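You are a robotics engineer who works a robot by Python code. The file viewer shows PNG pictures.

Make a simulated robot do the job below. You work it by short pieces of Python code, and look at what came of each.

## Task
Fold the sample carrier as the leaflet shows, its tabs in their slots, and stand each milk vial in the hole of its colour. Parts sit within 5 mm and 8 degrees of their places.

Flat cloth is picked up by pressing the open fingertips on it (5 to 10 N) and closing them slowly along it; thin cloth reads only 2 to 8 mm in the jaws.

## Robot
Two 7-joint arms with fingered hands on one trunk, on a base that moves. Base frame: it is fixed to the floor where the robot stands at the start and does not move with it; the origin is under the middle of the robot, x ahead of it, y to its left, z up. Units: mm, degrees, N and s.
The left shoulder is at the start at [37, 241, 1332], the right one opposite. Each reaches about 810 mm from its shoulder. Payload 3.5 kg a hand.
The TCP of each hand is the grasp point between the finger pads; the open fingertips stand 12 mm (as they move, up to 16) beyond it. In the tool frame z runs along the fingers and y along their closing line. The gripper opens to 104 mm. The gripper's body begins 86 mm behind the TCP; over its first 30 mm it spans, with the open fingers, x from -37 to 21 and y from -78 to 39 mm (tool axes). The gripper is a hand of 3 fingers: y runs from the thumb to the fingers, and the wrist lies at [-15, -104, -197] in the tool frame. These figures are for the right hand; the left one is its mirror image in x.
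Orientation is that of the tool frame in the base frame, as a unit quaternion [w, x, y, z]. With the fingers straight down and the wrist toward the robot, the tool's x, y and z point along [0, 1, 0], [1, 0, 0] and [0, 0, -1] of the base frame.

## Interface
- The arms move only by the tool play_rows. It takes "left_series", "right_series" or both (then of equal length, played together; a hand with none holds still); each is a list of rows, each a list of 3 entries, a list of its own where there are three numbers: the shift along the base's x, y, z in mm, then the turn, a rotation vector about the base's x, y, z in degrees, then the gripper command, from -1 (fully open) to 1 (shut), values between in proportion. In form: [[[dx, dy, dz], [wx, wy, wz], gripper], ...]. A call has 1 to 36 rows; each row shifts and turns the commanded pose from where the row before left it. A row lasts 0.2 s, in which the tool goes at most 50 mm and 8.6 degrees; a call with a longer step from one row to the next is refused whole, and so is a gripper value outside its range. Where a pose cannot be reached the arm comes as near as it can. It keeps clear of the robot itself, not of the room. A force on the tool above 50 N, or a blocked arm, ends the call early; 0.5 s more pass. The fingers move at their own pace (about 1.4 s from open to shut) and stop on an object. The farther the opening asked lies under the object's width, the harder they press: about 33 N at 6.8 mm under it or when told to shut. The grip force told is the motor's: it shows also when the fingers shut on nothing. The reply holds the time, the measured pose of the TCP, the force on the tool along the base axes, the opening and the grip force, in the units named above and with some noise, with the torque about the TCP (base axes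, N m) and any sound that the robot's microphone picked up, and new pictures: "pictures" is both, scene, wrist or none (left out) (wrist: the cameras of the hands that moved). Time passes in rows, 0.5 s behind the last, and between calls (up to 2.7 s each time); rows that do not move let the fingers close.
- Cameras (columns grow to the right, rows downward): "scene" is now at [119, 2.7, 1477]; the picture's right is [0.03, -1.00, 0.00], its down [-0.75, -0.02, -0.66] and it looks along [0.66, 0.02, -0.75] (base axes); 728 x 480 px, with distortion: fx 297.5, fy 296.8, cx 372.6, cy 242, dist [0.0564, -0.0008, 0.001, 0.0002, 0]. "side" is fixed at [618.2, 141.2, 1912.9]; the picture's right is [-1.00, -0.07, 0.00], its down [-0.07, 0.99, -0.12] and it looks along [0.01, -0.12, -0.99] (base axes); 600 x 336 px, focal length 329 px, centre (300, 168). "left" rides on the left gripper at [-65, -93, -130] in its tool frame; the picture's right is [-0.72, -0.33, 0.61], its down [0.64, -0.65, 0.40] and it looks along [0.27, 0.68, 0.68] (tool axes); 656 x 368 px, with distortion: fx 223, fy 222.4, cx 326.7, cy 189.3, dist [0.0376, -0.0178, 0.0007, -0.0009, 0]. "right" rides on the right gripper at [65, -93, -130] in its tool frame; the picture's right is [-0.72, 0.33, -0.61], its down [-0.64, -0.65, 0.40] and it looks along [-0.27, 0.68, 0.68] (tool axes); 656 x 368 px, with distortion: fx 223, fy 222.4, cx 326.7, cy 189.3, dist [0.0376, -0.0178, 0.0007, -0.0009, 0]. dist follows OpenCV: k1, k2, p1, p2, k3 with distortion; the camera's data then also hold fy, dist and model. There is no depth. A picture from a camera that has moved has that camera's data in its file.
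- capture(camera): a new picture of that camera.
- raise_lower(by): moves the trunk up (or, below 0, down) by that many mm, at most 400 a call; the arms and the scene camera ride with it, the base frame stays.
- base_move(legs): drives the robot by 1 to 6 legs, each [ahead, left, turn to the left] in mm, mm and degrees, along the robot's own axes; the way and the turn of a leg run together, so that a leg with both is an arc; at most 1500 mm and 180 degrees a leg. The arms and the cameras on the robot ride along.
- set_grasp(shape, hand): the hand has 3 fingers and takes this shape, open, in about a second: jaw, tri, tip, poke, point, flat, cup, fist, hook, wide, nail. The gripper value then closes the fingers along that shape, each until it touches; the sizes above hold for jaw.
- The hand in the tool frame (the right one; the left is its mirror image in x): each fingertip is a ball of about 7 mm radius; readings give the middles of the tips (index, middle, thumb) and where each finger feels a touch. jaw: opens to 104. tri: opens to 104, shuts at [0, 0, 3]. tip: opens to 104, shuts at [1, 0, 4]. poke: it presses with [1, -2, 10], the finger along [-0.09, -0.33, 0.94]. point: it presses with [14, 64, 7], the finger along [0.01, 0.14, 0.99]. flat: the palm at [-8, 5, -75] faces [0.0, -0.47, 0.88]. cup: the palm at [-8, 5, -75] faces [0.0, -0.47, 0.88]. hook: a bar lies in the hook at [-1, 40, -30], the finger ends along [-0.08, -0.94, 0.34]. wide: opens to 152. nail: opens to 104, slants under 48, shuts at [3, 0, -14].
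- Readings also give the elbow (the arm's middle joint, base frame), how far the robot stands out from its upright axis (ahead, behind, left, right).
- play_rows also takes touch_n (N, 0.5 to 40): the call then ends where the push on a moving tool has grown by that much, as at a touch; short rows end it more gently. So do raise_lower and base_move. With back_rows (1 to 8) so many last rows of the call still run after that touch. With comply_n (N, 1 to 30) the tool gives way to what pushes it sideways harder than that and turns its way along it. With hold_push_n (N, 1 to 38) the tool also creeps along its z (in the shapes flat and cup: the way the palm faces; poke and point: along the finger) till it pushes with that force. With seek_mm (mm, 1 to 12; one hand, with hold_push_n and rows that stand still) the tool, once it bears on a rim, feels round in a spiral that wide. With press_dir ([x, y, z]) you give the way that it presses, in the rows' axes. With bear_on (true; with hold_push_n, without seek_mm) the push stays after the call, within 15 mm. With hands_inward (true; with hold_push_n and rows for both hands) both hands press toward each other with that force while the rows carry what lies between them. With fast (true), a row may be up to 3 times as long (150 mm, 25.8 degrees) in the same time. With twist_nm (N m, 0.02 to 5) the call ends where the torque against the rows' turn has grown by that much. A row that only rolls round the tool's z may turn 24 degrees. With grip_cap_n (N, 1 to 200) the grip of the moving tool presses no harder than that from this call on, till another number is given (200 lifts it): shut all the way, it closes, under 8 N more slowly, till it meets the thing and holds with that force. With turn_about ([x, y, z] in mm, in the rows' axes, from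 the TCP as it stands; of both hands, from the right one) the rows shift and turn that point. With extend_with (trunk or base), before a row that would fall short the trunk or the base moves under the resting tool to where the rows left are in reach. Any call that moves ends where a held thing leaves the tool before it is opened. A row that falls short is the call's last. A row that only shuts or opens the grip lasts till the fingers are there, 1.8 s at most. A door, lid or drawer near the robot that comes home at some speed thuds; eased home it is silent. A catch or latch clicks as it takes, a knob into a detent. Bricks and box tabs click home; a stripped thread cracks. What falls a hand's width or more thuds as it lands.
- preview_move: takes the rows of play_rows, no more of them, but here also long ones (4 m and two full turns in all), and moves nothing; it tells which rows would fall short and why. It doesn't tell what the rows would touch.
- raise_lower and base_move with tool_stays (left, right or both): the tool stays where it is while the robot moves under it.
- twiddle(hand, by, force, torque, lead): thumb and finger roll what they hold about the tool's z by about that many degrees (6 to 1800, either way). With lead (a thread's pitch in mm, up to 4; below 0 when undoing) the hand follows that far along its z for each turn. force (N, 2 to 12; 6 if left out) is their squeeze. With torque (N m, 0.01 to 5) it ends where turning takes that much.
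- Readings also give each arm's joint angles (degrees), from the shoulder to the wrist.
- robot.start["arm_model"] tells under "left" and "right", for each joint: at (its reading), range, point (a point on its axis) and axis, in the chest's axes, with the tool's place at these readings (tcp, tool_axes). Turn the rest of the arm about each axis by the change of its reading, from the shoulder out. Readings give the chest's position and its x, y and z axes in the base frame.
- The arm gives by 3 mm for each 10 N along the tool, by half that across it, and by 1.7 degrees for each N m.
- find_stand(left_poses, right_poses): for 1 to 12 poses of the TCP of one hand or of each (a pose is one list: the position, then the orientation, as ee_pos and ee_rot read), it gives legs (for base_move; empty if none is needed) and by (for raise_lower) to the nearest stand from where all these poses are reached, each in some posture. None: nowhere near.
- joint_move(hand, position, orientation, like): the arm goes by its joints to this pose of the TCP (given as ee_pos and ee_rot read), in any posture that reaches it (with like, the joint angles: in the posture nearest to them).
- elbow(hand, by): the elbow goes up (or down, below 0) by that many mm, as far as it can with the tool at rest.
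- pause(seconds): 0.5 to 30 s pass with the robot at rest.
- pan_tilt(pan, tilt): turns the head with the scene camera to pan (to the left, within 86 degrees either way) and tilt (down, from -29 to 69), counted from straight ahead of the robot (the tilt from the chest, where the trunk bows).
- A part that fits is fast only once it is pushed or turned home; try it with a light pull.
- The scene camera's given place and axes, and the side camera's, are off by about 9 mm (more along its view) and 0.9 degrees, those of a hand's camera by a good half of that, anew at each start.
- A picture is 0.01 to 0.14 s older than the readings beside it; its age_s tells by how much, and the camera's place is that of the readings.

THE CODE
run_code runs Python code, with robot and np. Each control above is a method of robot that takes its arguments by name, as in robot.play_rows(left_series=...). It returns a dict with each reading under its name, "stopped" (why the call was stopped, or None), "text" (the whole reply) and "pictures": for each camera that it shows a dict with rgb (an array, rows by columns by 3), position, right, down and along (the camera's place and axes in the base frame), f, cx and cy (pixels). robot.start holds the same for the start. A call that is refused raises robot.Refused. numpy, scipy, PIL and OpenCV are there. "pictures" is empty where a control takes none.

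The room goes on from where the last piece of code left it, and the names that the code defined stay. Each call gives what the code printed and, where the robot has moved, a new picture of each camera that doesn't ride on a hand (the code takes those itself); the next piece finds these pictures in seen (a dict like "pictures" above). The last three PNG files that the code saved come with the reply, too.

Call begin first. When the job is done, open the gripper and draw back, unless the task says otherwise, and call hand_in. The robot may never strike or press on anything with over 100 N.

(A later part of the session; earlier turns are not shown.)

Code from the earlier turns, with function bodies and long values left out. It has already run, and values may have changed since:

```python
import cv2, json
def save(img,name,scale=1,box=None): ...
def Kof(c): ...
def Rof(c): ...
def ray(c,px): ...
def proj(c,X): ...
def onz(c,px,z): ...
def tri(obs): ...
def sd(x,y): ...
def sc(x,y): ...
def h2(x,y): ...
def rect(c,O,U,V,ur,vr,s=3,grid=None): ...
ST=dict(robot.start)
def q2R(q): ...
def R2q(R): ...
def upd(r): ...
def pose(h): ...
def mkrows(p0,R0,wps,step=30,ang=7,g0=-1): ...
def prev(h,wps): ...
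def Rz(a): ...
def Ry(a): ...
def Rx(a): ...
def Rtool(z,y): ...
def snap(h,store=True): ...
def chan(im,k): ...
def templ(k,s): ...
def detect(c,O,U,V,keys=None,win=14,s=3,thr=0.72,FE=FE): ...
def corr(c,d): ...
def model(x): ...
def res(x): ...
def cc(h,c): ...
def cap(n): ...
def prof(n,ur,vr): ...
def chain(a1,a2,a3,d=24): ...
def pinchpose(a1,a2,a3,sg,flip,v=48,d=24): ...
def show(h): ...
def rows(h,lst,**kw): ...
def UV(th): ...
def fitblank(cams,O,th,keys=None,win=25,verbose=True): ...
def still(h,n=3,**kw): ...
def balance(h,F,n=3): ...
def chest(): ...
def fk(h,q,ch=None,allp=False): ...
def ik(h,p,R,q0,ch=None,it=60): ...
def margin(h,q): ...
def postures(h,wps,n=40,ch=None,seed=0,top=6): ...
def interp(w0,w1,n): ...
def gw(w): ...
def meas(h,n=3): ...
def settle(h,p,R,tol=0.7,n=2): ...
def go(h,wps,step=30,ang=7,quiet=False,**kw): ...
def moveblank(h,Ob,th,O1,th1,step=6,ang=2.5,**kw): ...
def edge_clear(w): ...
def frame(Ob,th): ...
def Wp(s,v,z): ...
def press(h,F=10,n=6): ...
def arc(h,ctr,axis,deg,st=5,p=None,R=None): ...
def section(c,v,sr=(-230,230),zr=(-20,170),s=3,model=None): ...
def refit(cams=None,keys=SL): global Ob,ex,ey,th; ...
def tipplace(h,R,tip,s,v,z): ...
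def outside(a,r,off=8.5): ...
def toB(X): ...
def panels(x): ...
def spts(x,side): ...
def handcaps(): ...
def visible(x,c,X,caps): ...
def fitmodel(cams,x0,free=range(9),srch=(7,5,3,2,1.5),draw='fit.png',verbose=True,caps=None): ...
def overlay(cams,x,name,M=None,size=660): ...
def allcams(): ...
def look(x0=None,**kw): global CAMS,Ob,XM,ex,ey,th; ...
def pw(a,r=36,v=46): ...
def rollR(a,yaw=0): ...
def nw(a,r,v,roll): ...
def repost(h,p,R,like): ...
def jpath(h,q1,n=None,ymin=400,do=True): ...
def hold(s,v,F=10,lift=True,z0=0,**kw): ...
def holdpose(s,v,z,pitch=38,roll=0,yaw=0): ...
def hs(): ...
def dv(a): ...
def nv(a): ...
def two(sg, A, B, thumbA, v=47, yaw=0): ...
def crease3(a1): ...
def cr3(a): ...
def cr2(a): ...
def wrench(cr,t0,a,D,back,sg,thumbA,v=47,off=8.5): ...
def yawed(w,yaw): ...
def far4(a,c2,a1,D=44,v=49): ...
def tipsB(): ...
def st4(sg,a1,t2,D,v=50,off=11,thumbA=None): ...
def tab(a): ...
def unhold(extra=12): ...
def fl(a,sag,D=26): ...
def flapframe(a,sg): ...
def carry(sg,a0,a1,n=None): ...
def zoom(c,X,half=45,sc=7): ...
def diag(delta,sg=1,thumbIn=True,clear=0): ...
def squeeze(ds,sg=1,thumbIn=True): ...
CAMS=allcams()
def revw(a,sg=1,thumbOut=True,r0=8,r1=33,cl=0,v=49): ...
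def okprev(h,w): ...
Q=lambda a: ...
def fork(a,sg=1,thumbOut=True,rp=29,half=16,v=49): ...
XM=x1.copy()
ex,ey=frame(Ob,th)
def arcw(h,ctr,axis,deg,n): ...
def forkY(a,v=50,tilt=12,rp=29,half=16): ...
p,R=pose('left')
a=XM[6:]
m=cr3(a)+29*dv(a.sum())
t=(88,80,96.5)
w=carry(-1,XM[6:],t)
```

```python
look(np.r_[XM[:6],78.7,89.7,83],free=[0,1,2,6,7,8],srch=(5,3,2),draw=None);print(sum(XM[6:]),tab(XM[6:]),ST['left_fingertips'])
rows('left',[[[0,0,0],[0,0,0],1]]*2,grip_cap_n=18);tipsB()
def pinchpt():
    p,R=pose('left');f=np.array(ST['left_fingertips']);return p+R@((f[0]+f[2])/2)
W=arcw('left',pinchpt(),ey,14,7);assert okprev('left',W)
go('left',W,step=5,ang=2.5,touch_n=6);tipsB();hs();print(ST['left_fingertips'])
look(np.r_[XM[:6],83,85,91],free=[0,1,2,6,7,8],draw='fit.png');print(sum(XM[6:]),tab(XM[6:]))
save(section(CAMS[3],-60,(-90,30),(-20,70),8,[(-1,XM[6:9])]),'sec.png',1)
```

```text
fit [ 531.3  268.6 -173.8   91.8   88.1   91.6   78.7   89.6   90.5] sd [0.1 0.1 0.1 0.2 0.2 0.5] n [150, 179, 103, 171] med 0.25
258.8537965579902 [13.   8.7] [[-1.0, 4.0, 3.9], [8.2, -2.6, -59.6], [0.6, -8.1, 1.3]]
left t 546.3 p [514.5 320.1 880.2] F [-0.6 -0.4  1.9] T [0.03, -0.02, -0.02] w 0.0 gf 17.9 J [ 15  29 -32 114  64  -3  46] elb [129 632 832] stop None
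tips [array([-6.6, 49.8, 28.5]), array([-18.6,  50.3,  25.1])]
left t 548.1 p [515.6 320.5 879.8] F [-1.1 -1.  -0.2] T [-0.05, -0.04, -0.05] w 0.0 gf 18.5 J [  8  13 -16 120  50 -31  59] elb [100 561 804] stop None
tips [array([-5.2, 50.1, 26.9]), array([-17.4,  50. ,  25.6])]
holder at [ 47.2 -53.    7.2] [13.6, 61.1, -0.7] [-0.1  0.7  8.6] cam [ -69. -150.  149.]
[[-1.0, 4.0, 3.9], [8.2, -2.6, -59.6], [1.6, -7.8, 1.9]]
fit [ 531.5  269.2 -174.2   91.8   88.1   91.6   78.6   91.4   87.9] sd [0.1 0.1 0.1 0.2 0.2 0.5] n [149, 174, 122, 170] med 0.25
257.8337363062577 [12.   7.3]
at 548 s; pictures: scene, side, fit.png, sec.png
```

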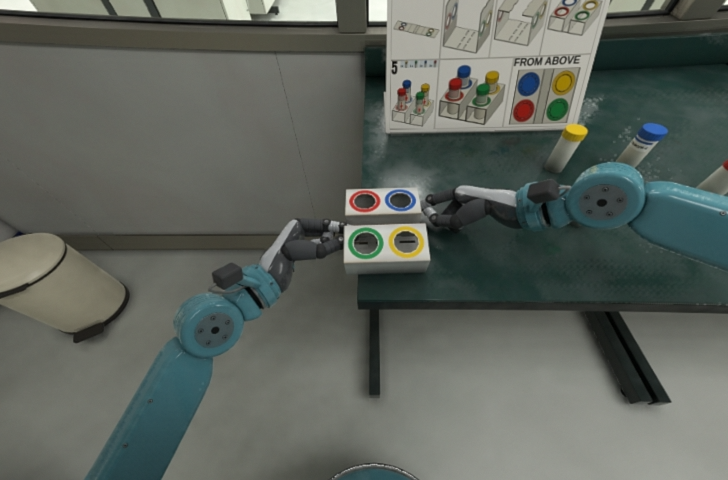

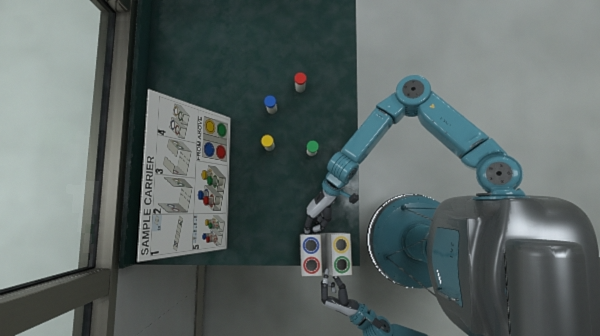

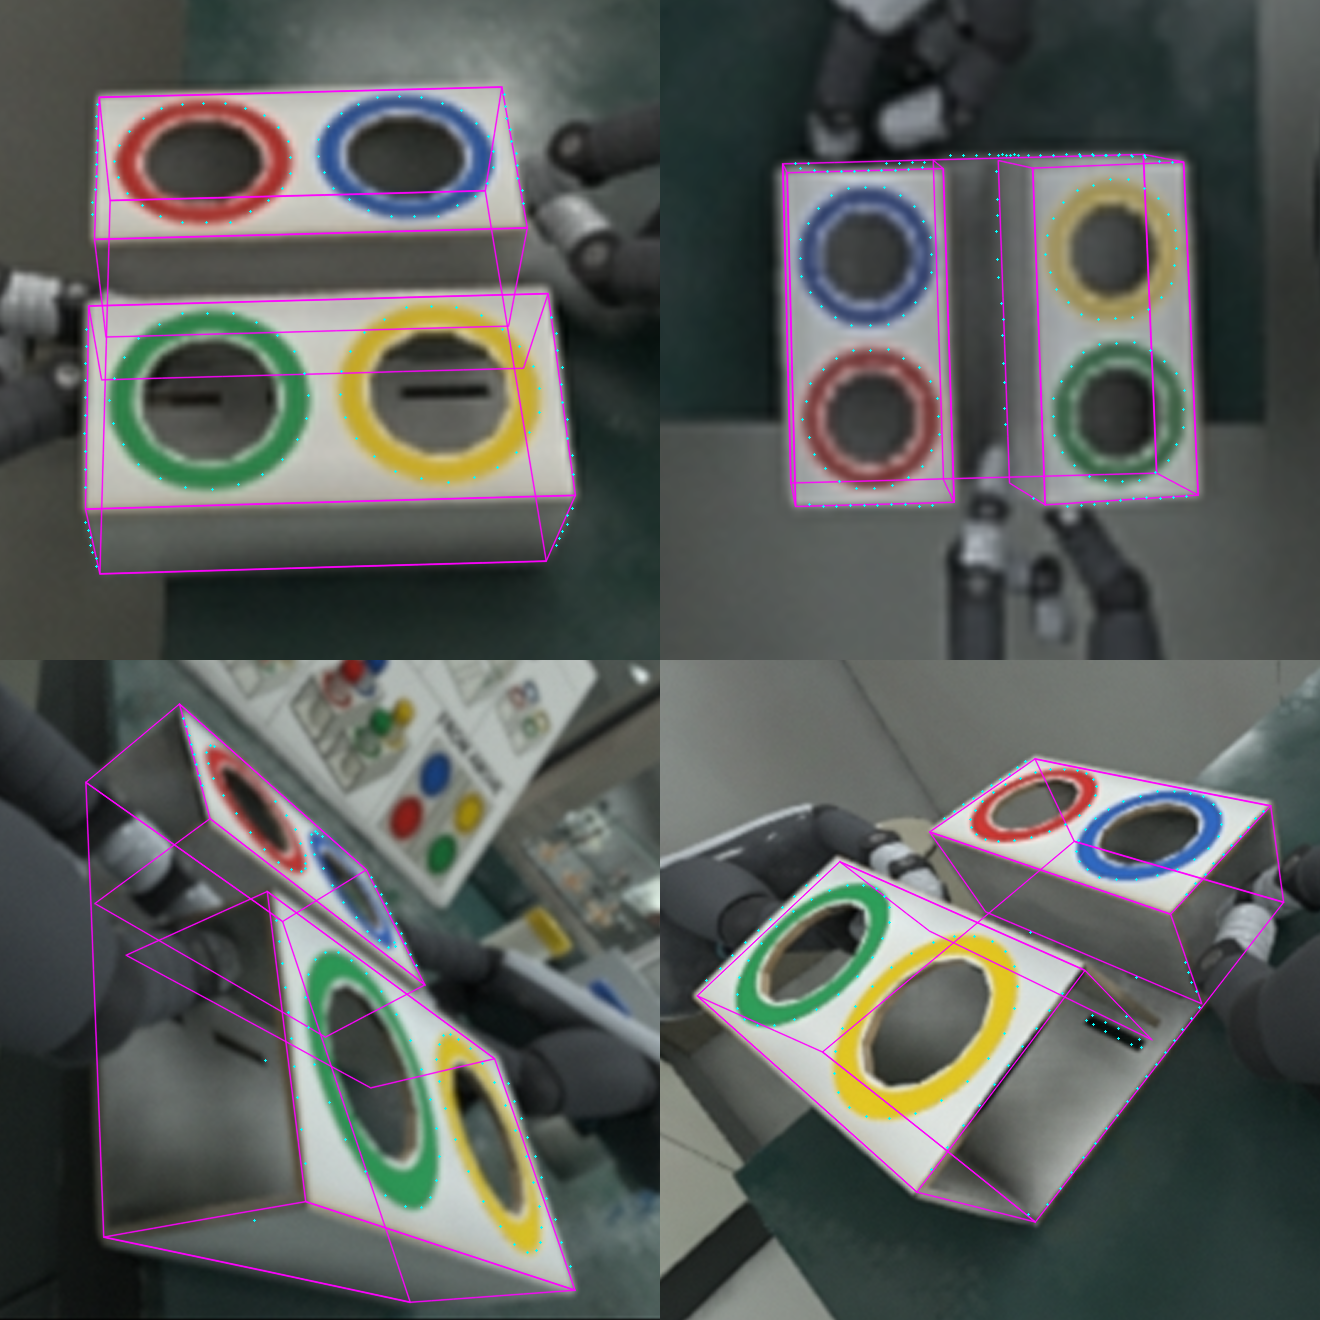

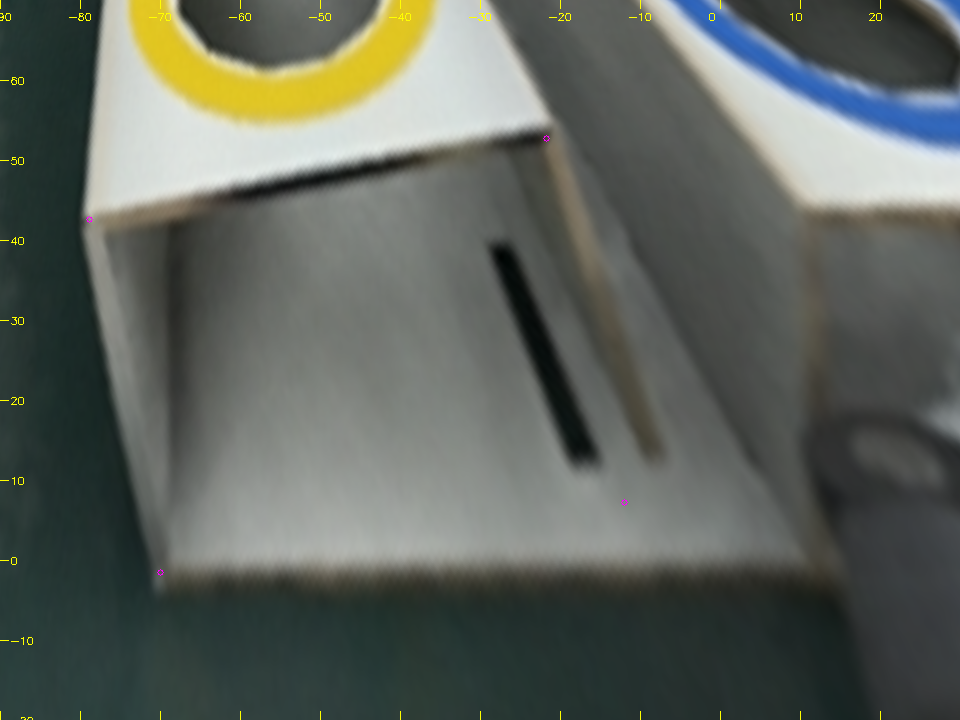

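```python
XM[6:]=[78.6,91.4,82]
W=arcw('left',pinchpt(),ey,20,10);W=[(a+[0,0,0.2*(i+1)]-0.1*(i+1)*ex,b) for i,(a,b) in enumerate(W)]
if okprev('left',W):
    go('left',W,step=5,ang=2.5,touch_n=6);tipsB();hs();print(ST['left_fingertips'])
    look(np.r_[XM[:6],81,87,88],free=[0,1,2,6,7],draw='fit.png');print(sum(XM[6:]),tab(XM[6:]))
    save(section(CAMS[3],-60,(-90,30),(-20,70),8,[(-1,XM[6:9])]),'sec.png',1)
```

```text
left t 550.5 p [513.7 322.  881.8] F [-0.5  0.1 -0.9] T [0.0, -0.1, -0.01] w 0.0 gf 17.9 J [ 12  12 -15 126  39 -55  86] elb [128 557 806] stop None
tips [array([-7.1, 50.9, 28.4]), array([-19.6,  51.1,  30.2])]
holder at [ 50.1 -52.    5.9] [13.0, 62.9, 0.4] [-0.2 -0.3  9.4] cam [ -67. -151.  149.]
[[-2.3, 4.0, 4.3], [8.2, -2.6, -59.6], [1.6, -7.8, 1.9]]
fit [ 534.   269.5 -175.4   91.8   88.1   91.6   78.8   86.2   88. ] sd [0.1 0.1 0.1 0.2 0.2] n [150, 167, 141, 167] med 0.25
252.99929095677464 [ 9.1 13.2]
at 551 s; pictures: scene, side, fit.png, sec.png
```

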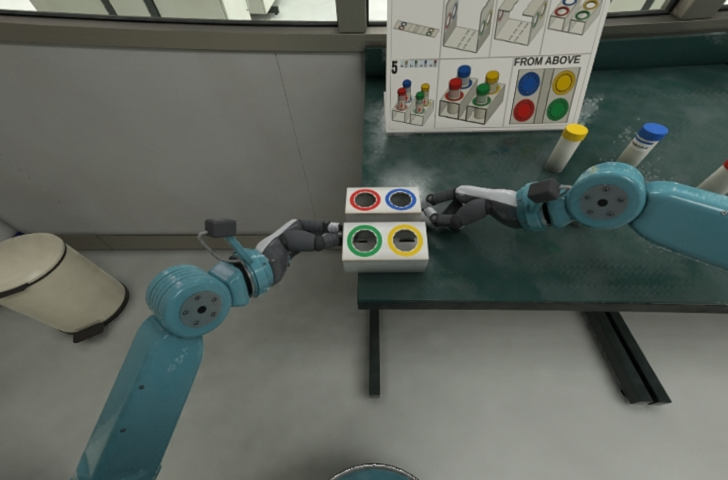

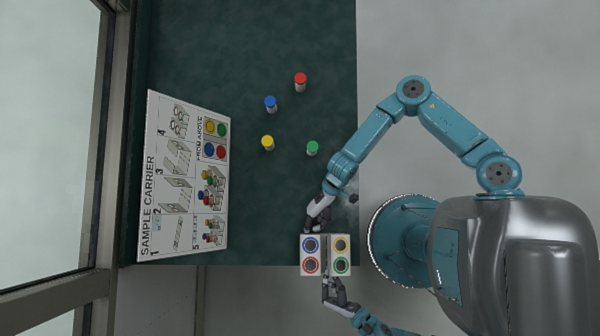

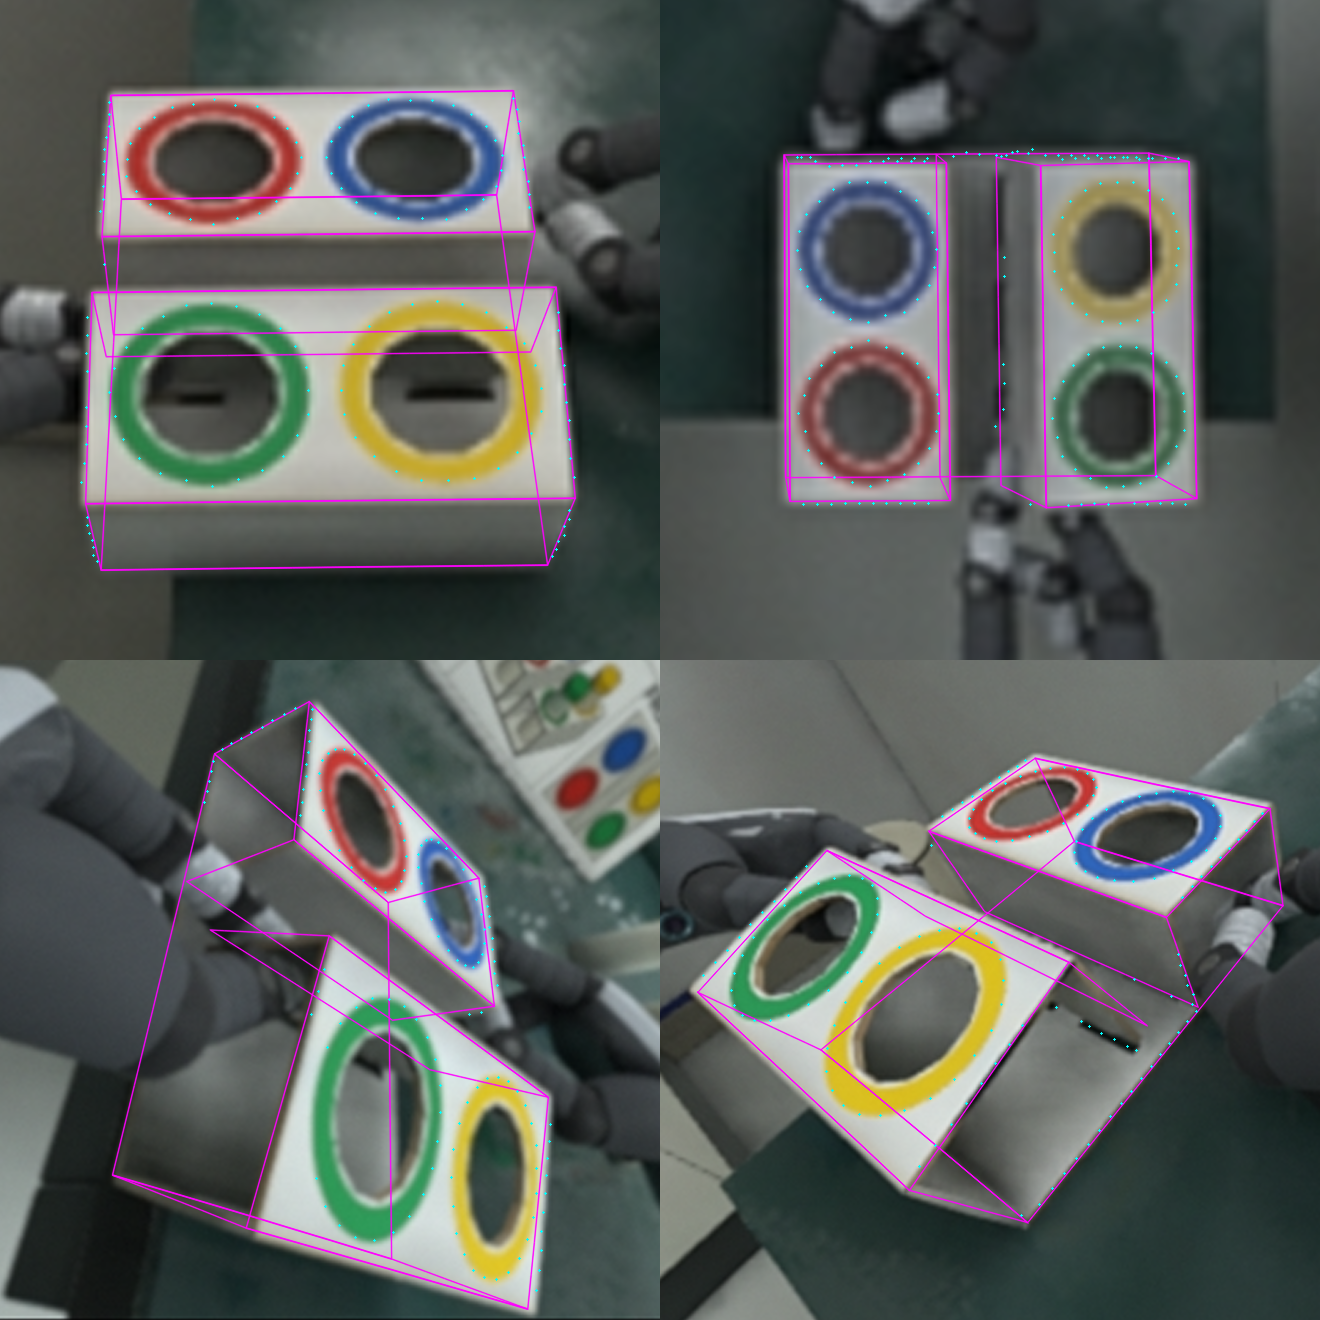

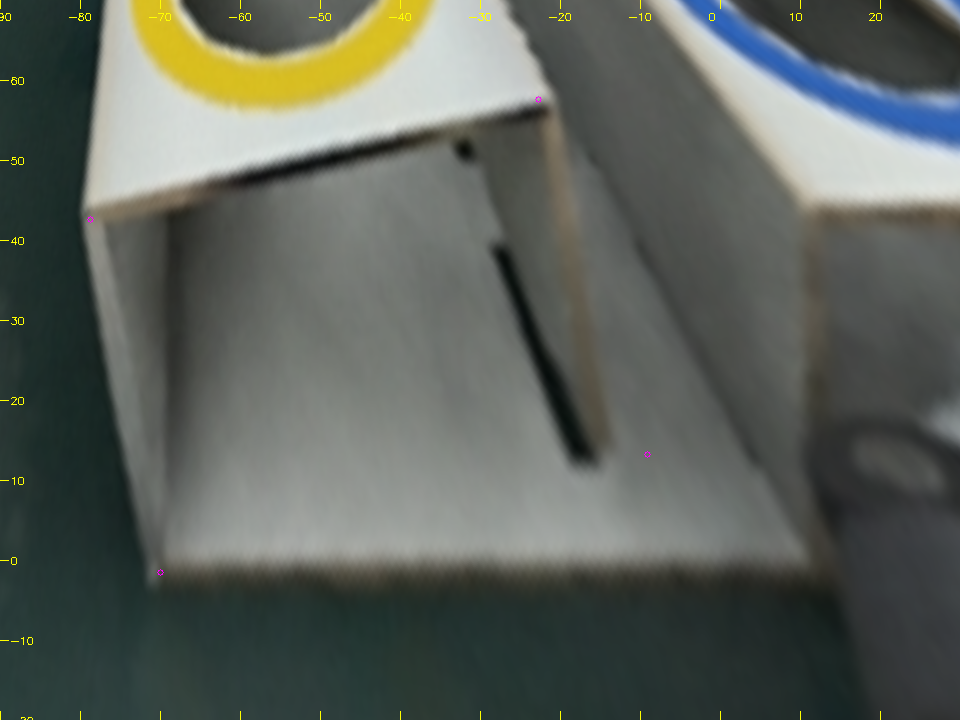

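```python
def flapedge(c=None,zr=(16,44),sr=(-28,2),v=-60):
    c=c or CAMS[3];zs=np.arange(zr[0],zr[1],1.0);ss=np.arange(sr[0],sr[1],0.2);o=[]
    im=c['rgb'].astype(np.float32);D=cv2.GaussianBlur((im[...,0]-im[...,2])/(im.sum(2)+30),(0,0),0.6)
    for z in zs:
        q=np.array([proj(c,Wp(s,v,z)) for s in ss],np.float32)
        y=cv2.remap(D,q[:,0][None],q[:,1][None],cv2.INTER_CUBIC)[0];y=y-np.median(y);i=y.argmax()
        wv=np.clip(y-0.5*y[i],0,None)*(abs(ss-ss[i])<3);o.append((ss*wv).sum()/wv.sum())
    o=np.array(o);k=np.polyfit(zs,o,1);m=abs(np.polyval(k,zs)-o)<max(0.6,2*np.median(abs(np.polyval(k,zs)-o)));k=np.polyfit(zs[m],o[m],1)
    t3=270+np.degrees(np.arctan(k[0]));print('flap t3',round(t3,1),'s at z=0,10,45',np.polyval(k,[0,10,45]).round(1),'res',np.std(np.polyval(k,zs[m])-o[m]).round(2))
    return t3
def nlook(a):
    look(np.r_[XM[:6],a],free=[0,1,2,6,7],draw='fit.png',verbose=False)
    t3=flapedge();XM[8]=t3-XM[6]-XM[7];print(XM.round(1),'tab',tab(XM[6:]))
    save(section(CAMS[3],-60,(-90,30),(-20,70),8,[(-1,XM[6:9])]),'sec.png',1)
nlook((78.8,86.5,95))
W=arcw('left',pinchpt(),ey,8,5);W=[(a+(i+1)/5*(4.5*ex+[0,0,-1.5]),b) for i,(a,b) in enumerate(W)]
if okprev('left',W):
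    go('left',W,step=5,ang=2.5,touch_n=6);tipsB();hs();print(ST['left_fingertips'])
    nlook((84,83,97))
```

```text
flap t3 260.8 s at z=0,10,45 [-12.7 -14.3 -19.9] res 0.05
[ 534.   269.5 -175.3   91.8   88.1   91.6   78.8   86.2   95.8] tab [15.3 11.7]
left t 552.0 p [517.2 320.4 879.7] F [-1.6  1.8 -0.5] T [0.01, -0.1, -0.02] w 0.0 gf 18.5 J [ 16  12 -15 126  38 -63  94] elb [146 560 804] stop None
tips [array([-7.3, 48.7, 25.6]), array([-19.5,  48.7,  29. ])]
holder at [ 48.9 -51.9   6.7] [13.3, 62.8, -0.4] [ 0.7 -0.8  8.8] cam [ -66. -152.  149.]
[[-2.3, 4.0, 4.3], [8.2, -2.6, -59.6], [1.6, -7.8, 1.9]]
flap t3 266.4 s at z=0,10,45 [-12.8 -13.5 -15.7] res 0.08
[ 536.1  270.  -175.9   91.8   88.1   91.6   85.6   80.   100.8] tab [14.4 11.4]
at 552 s; pictures: scene, side, fit.png, sec.png
```

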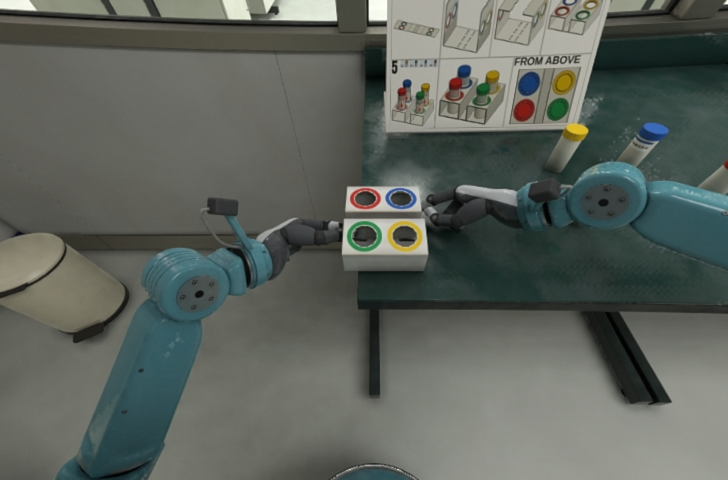

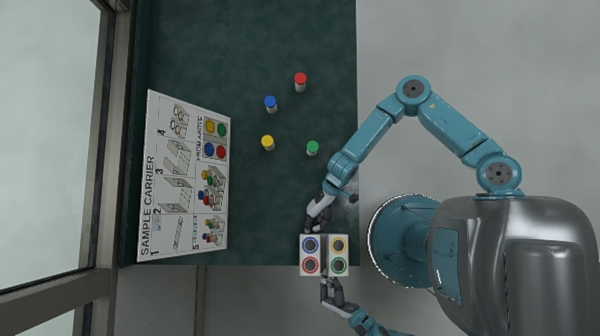

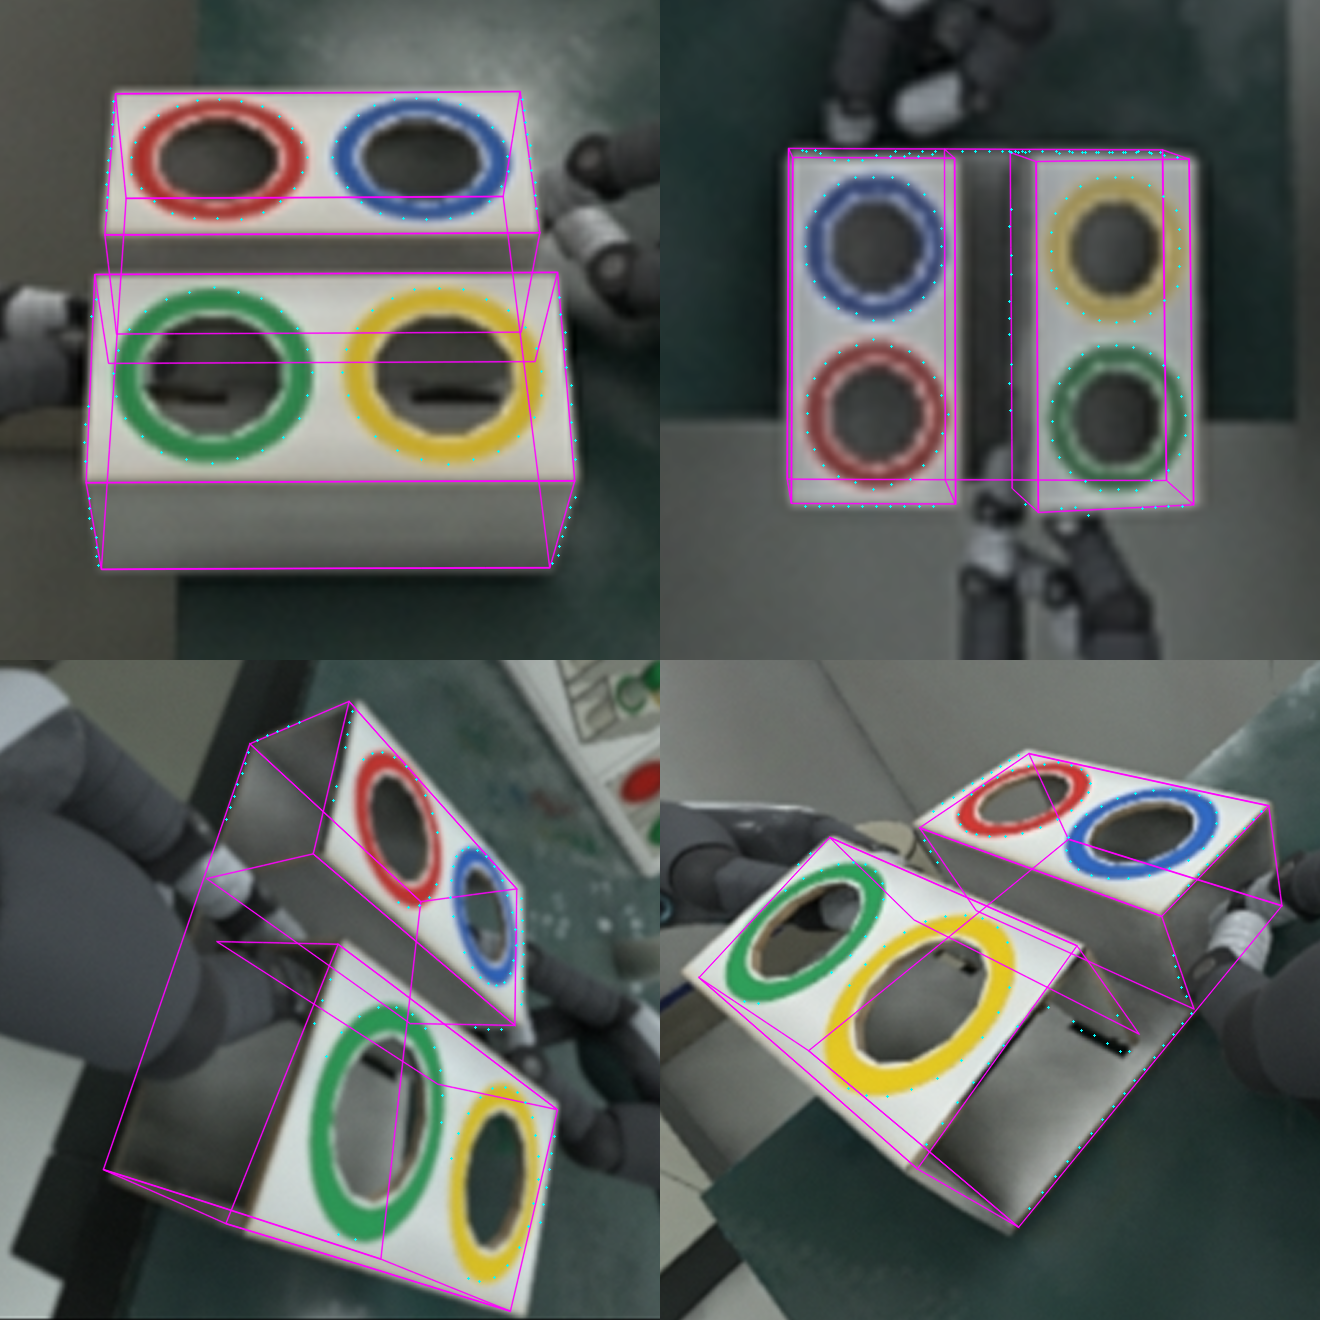

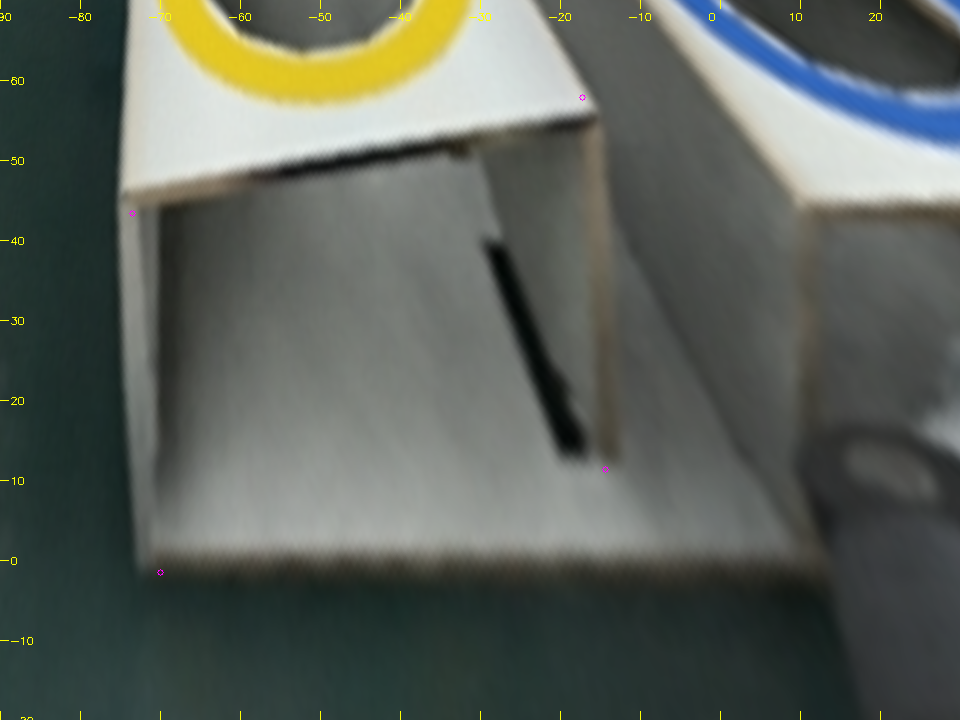

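```python
p,R=pose('left');W=[(p+0.8*ex+[0,0,-6],R)]
assert okprev('left',W)
go('left',W,step=1.5,touch_n=5);tipsB();hs()
nlook((86,86,95))
save(zoom(CAMS[3],Wp(-12,-40,5),45,10),'r.png',1)
```

```text
left t 553.3 p [519.  322.  874.8] F [-1.7  3.2  0.4] T [-0.03, -0.09, -0.04] w 0.0 gf 18.3 J [ 16  12 -15 125  39 -62  93] elb [144 560 809] stop None
tips [array([-8. , 49.7, 20.7]), array([-20.2,  49.5,  24.1])]
holder at [ 47.5 -51.7   7.1] [13.9, 62.7, -1.2] [ 0.7 -0.3  8.2] cam [ -66. -153.  149.]
flap t3 267.4 s at z=0,10,45 [-11.7 -12.1 -13.7] res 0.06
[ 535.2  269.5 -175.6   91.8   88.1   91.6   88.    84.    95.4] tab [12.   5.2]
at 553 s; pictures: scene, side, fit.png, sec.png, r.png
```

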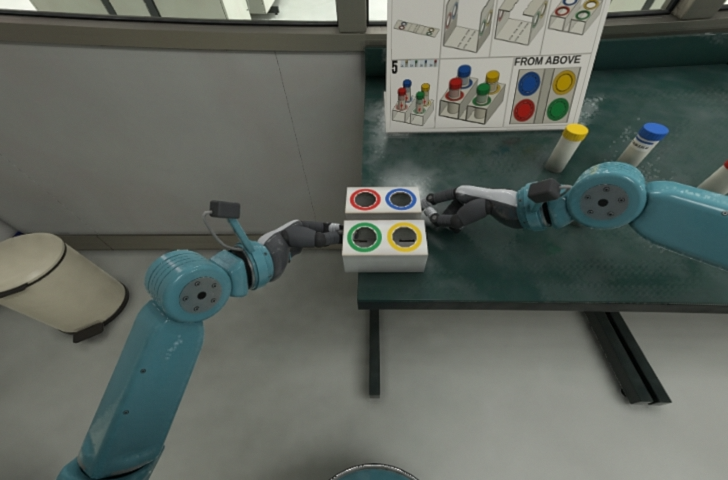

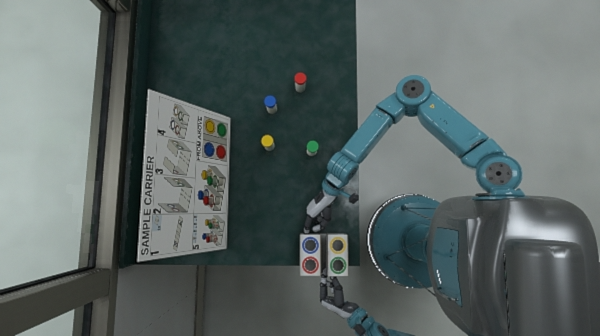

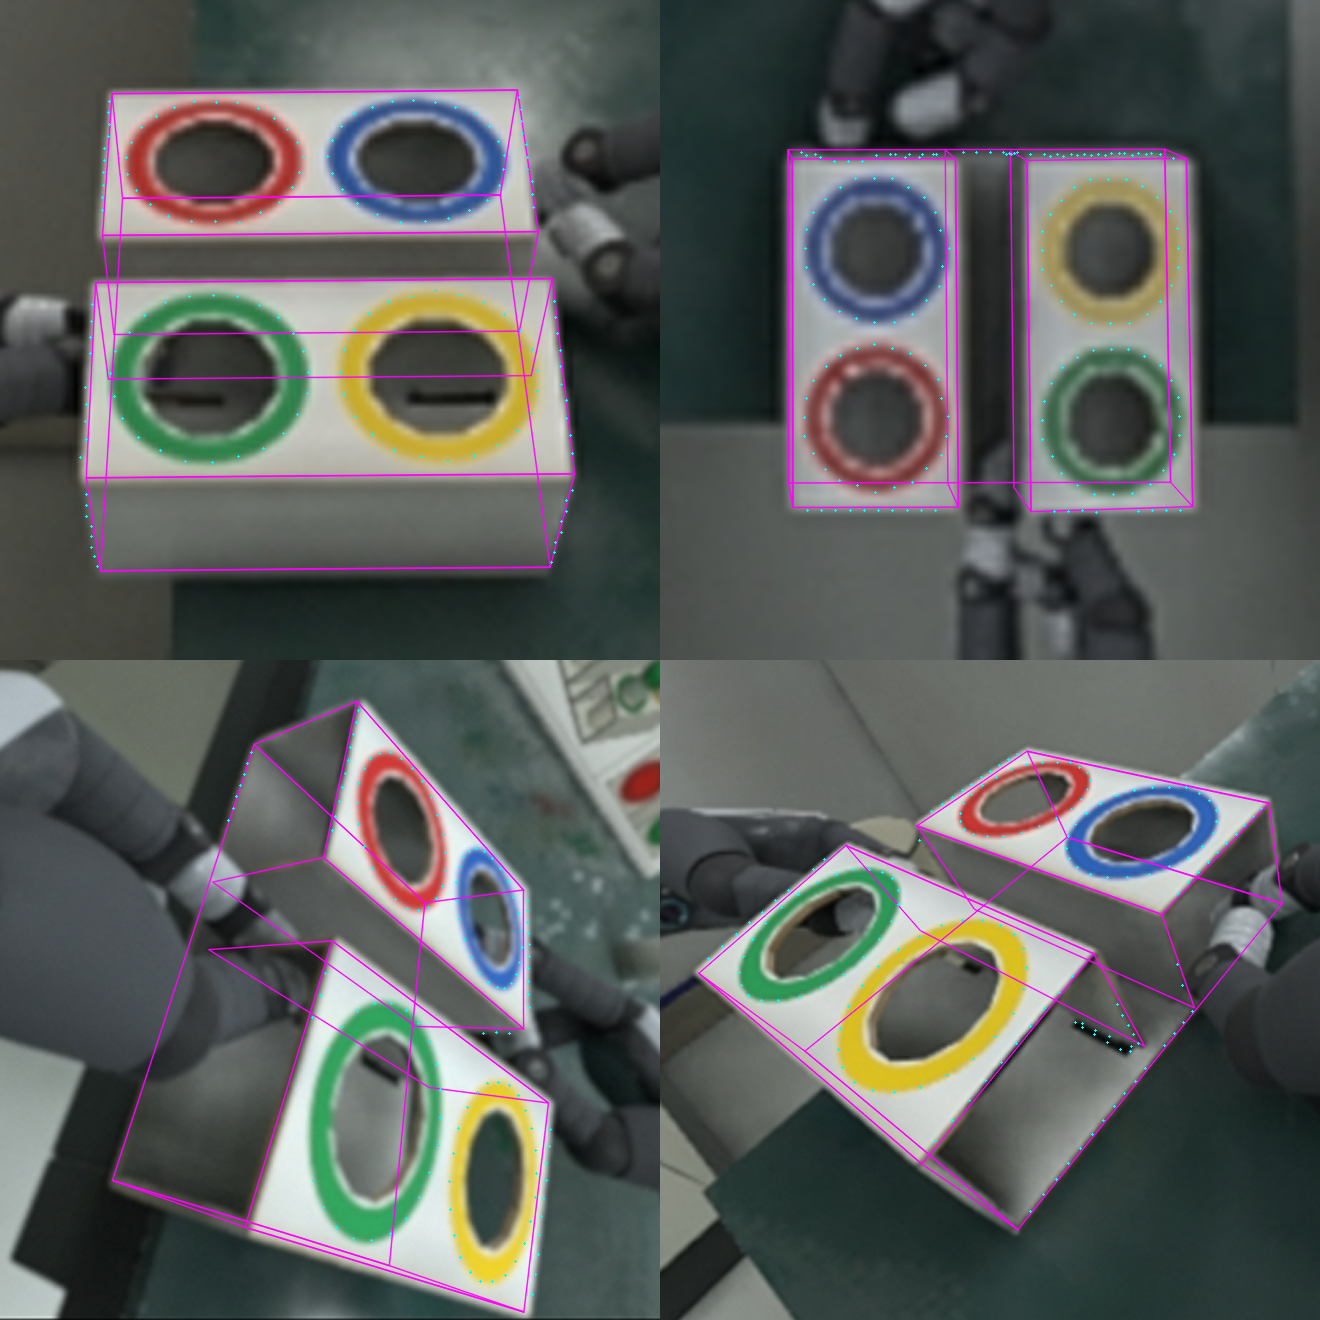

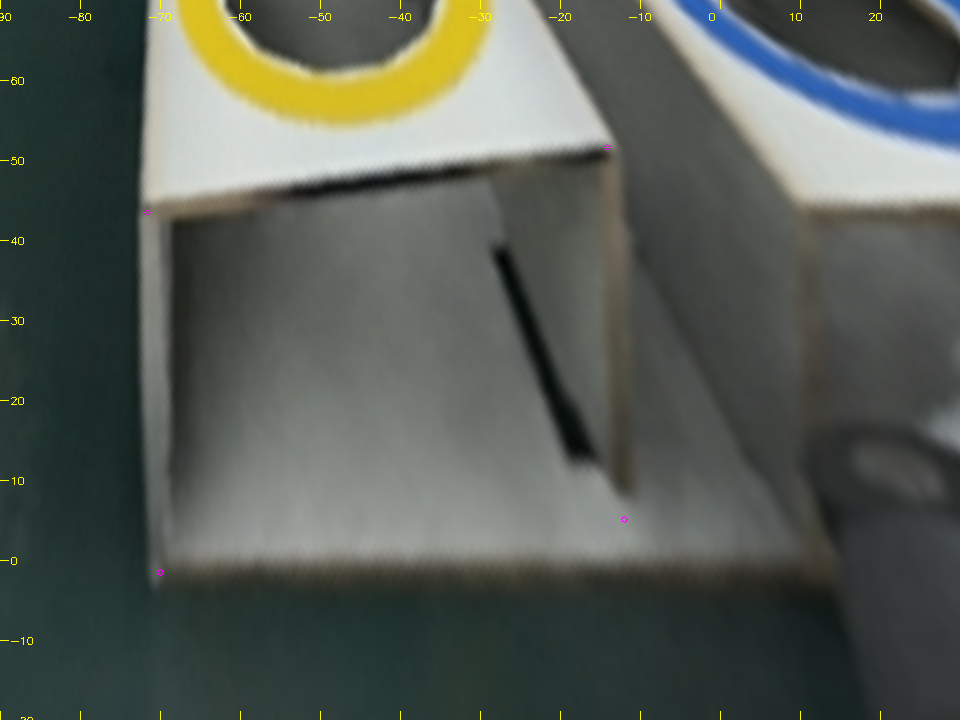

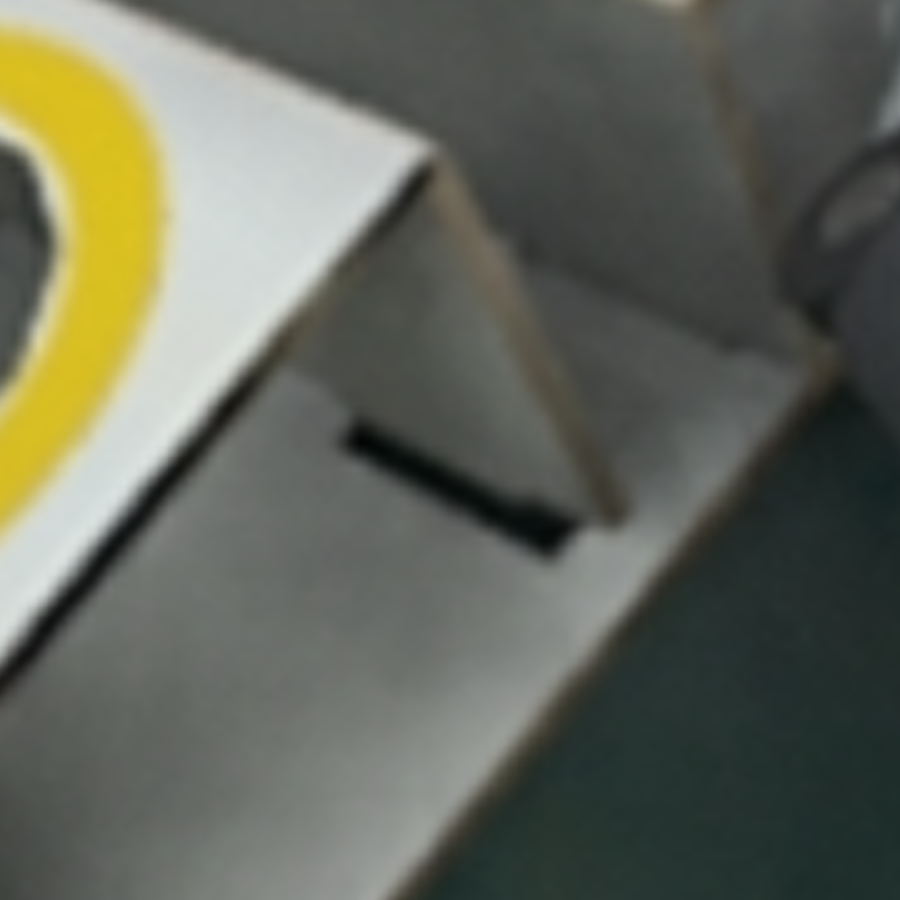

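```python
d=-0.2*ex
L=[[[float(d[0]),float(d[1]),-1],[0,0,0],1]]*2+[[[0,0,-1],[0,0,0],1]]*9
r=rows('left',L,touch_n=5);tipsB();hs()
look(np.r_[XM[:6],89,89,91],free=[0,1,2,6,7],draw='fit.png',verbose=False)
t3=flapedge(zr=(8,38));XM[8]=t3-XM[6]-XM[7];print(XM.round(1),'tab',tab(XM[6:]))
save(section(CAMS[3],-60,(-90,30),(-20,70),8,[(-1,XM[6:9])]),'sec.png',1)
save(zoom(CAMS[3],Wp(-12,-40,5),45,10),'r.png',1)
```

```text
>> ['heard: click, click, click']
left t 555.6 p [518.7 320.4 866.4] F [0.4 1.3 4.2] T [0.0, -0.07, 0.0] w 0.0 gf 18.0 J [ 15  12 -15 124  39 -60  92] elb [137 556 806] stop None
tips [array([-7.2, 48.7, 12.3]), array([-18.9,  48.5,  17.9])]
holder at [ 47.2 -50.6   6.8] [13.9, 62.3, 0.4] [ 1.4 -0.6 10.2] cam [ -67. -153.  149.]
flap t3 270.5 s at z=0,10,45 [-11.9 -11.8 -11.4] res 0.08
[ 533.5  268.9 -175.    91.8   88.1   91.6   91.2   88.9   90.4] tab [11.5 -3.1]
at 556 s; pictures: scene, side, fit.png, sec.png, r.png
```

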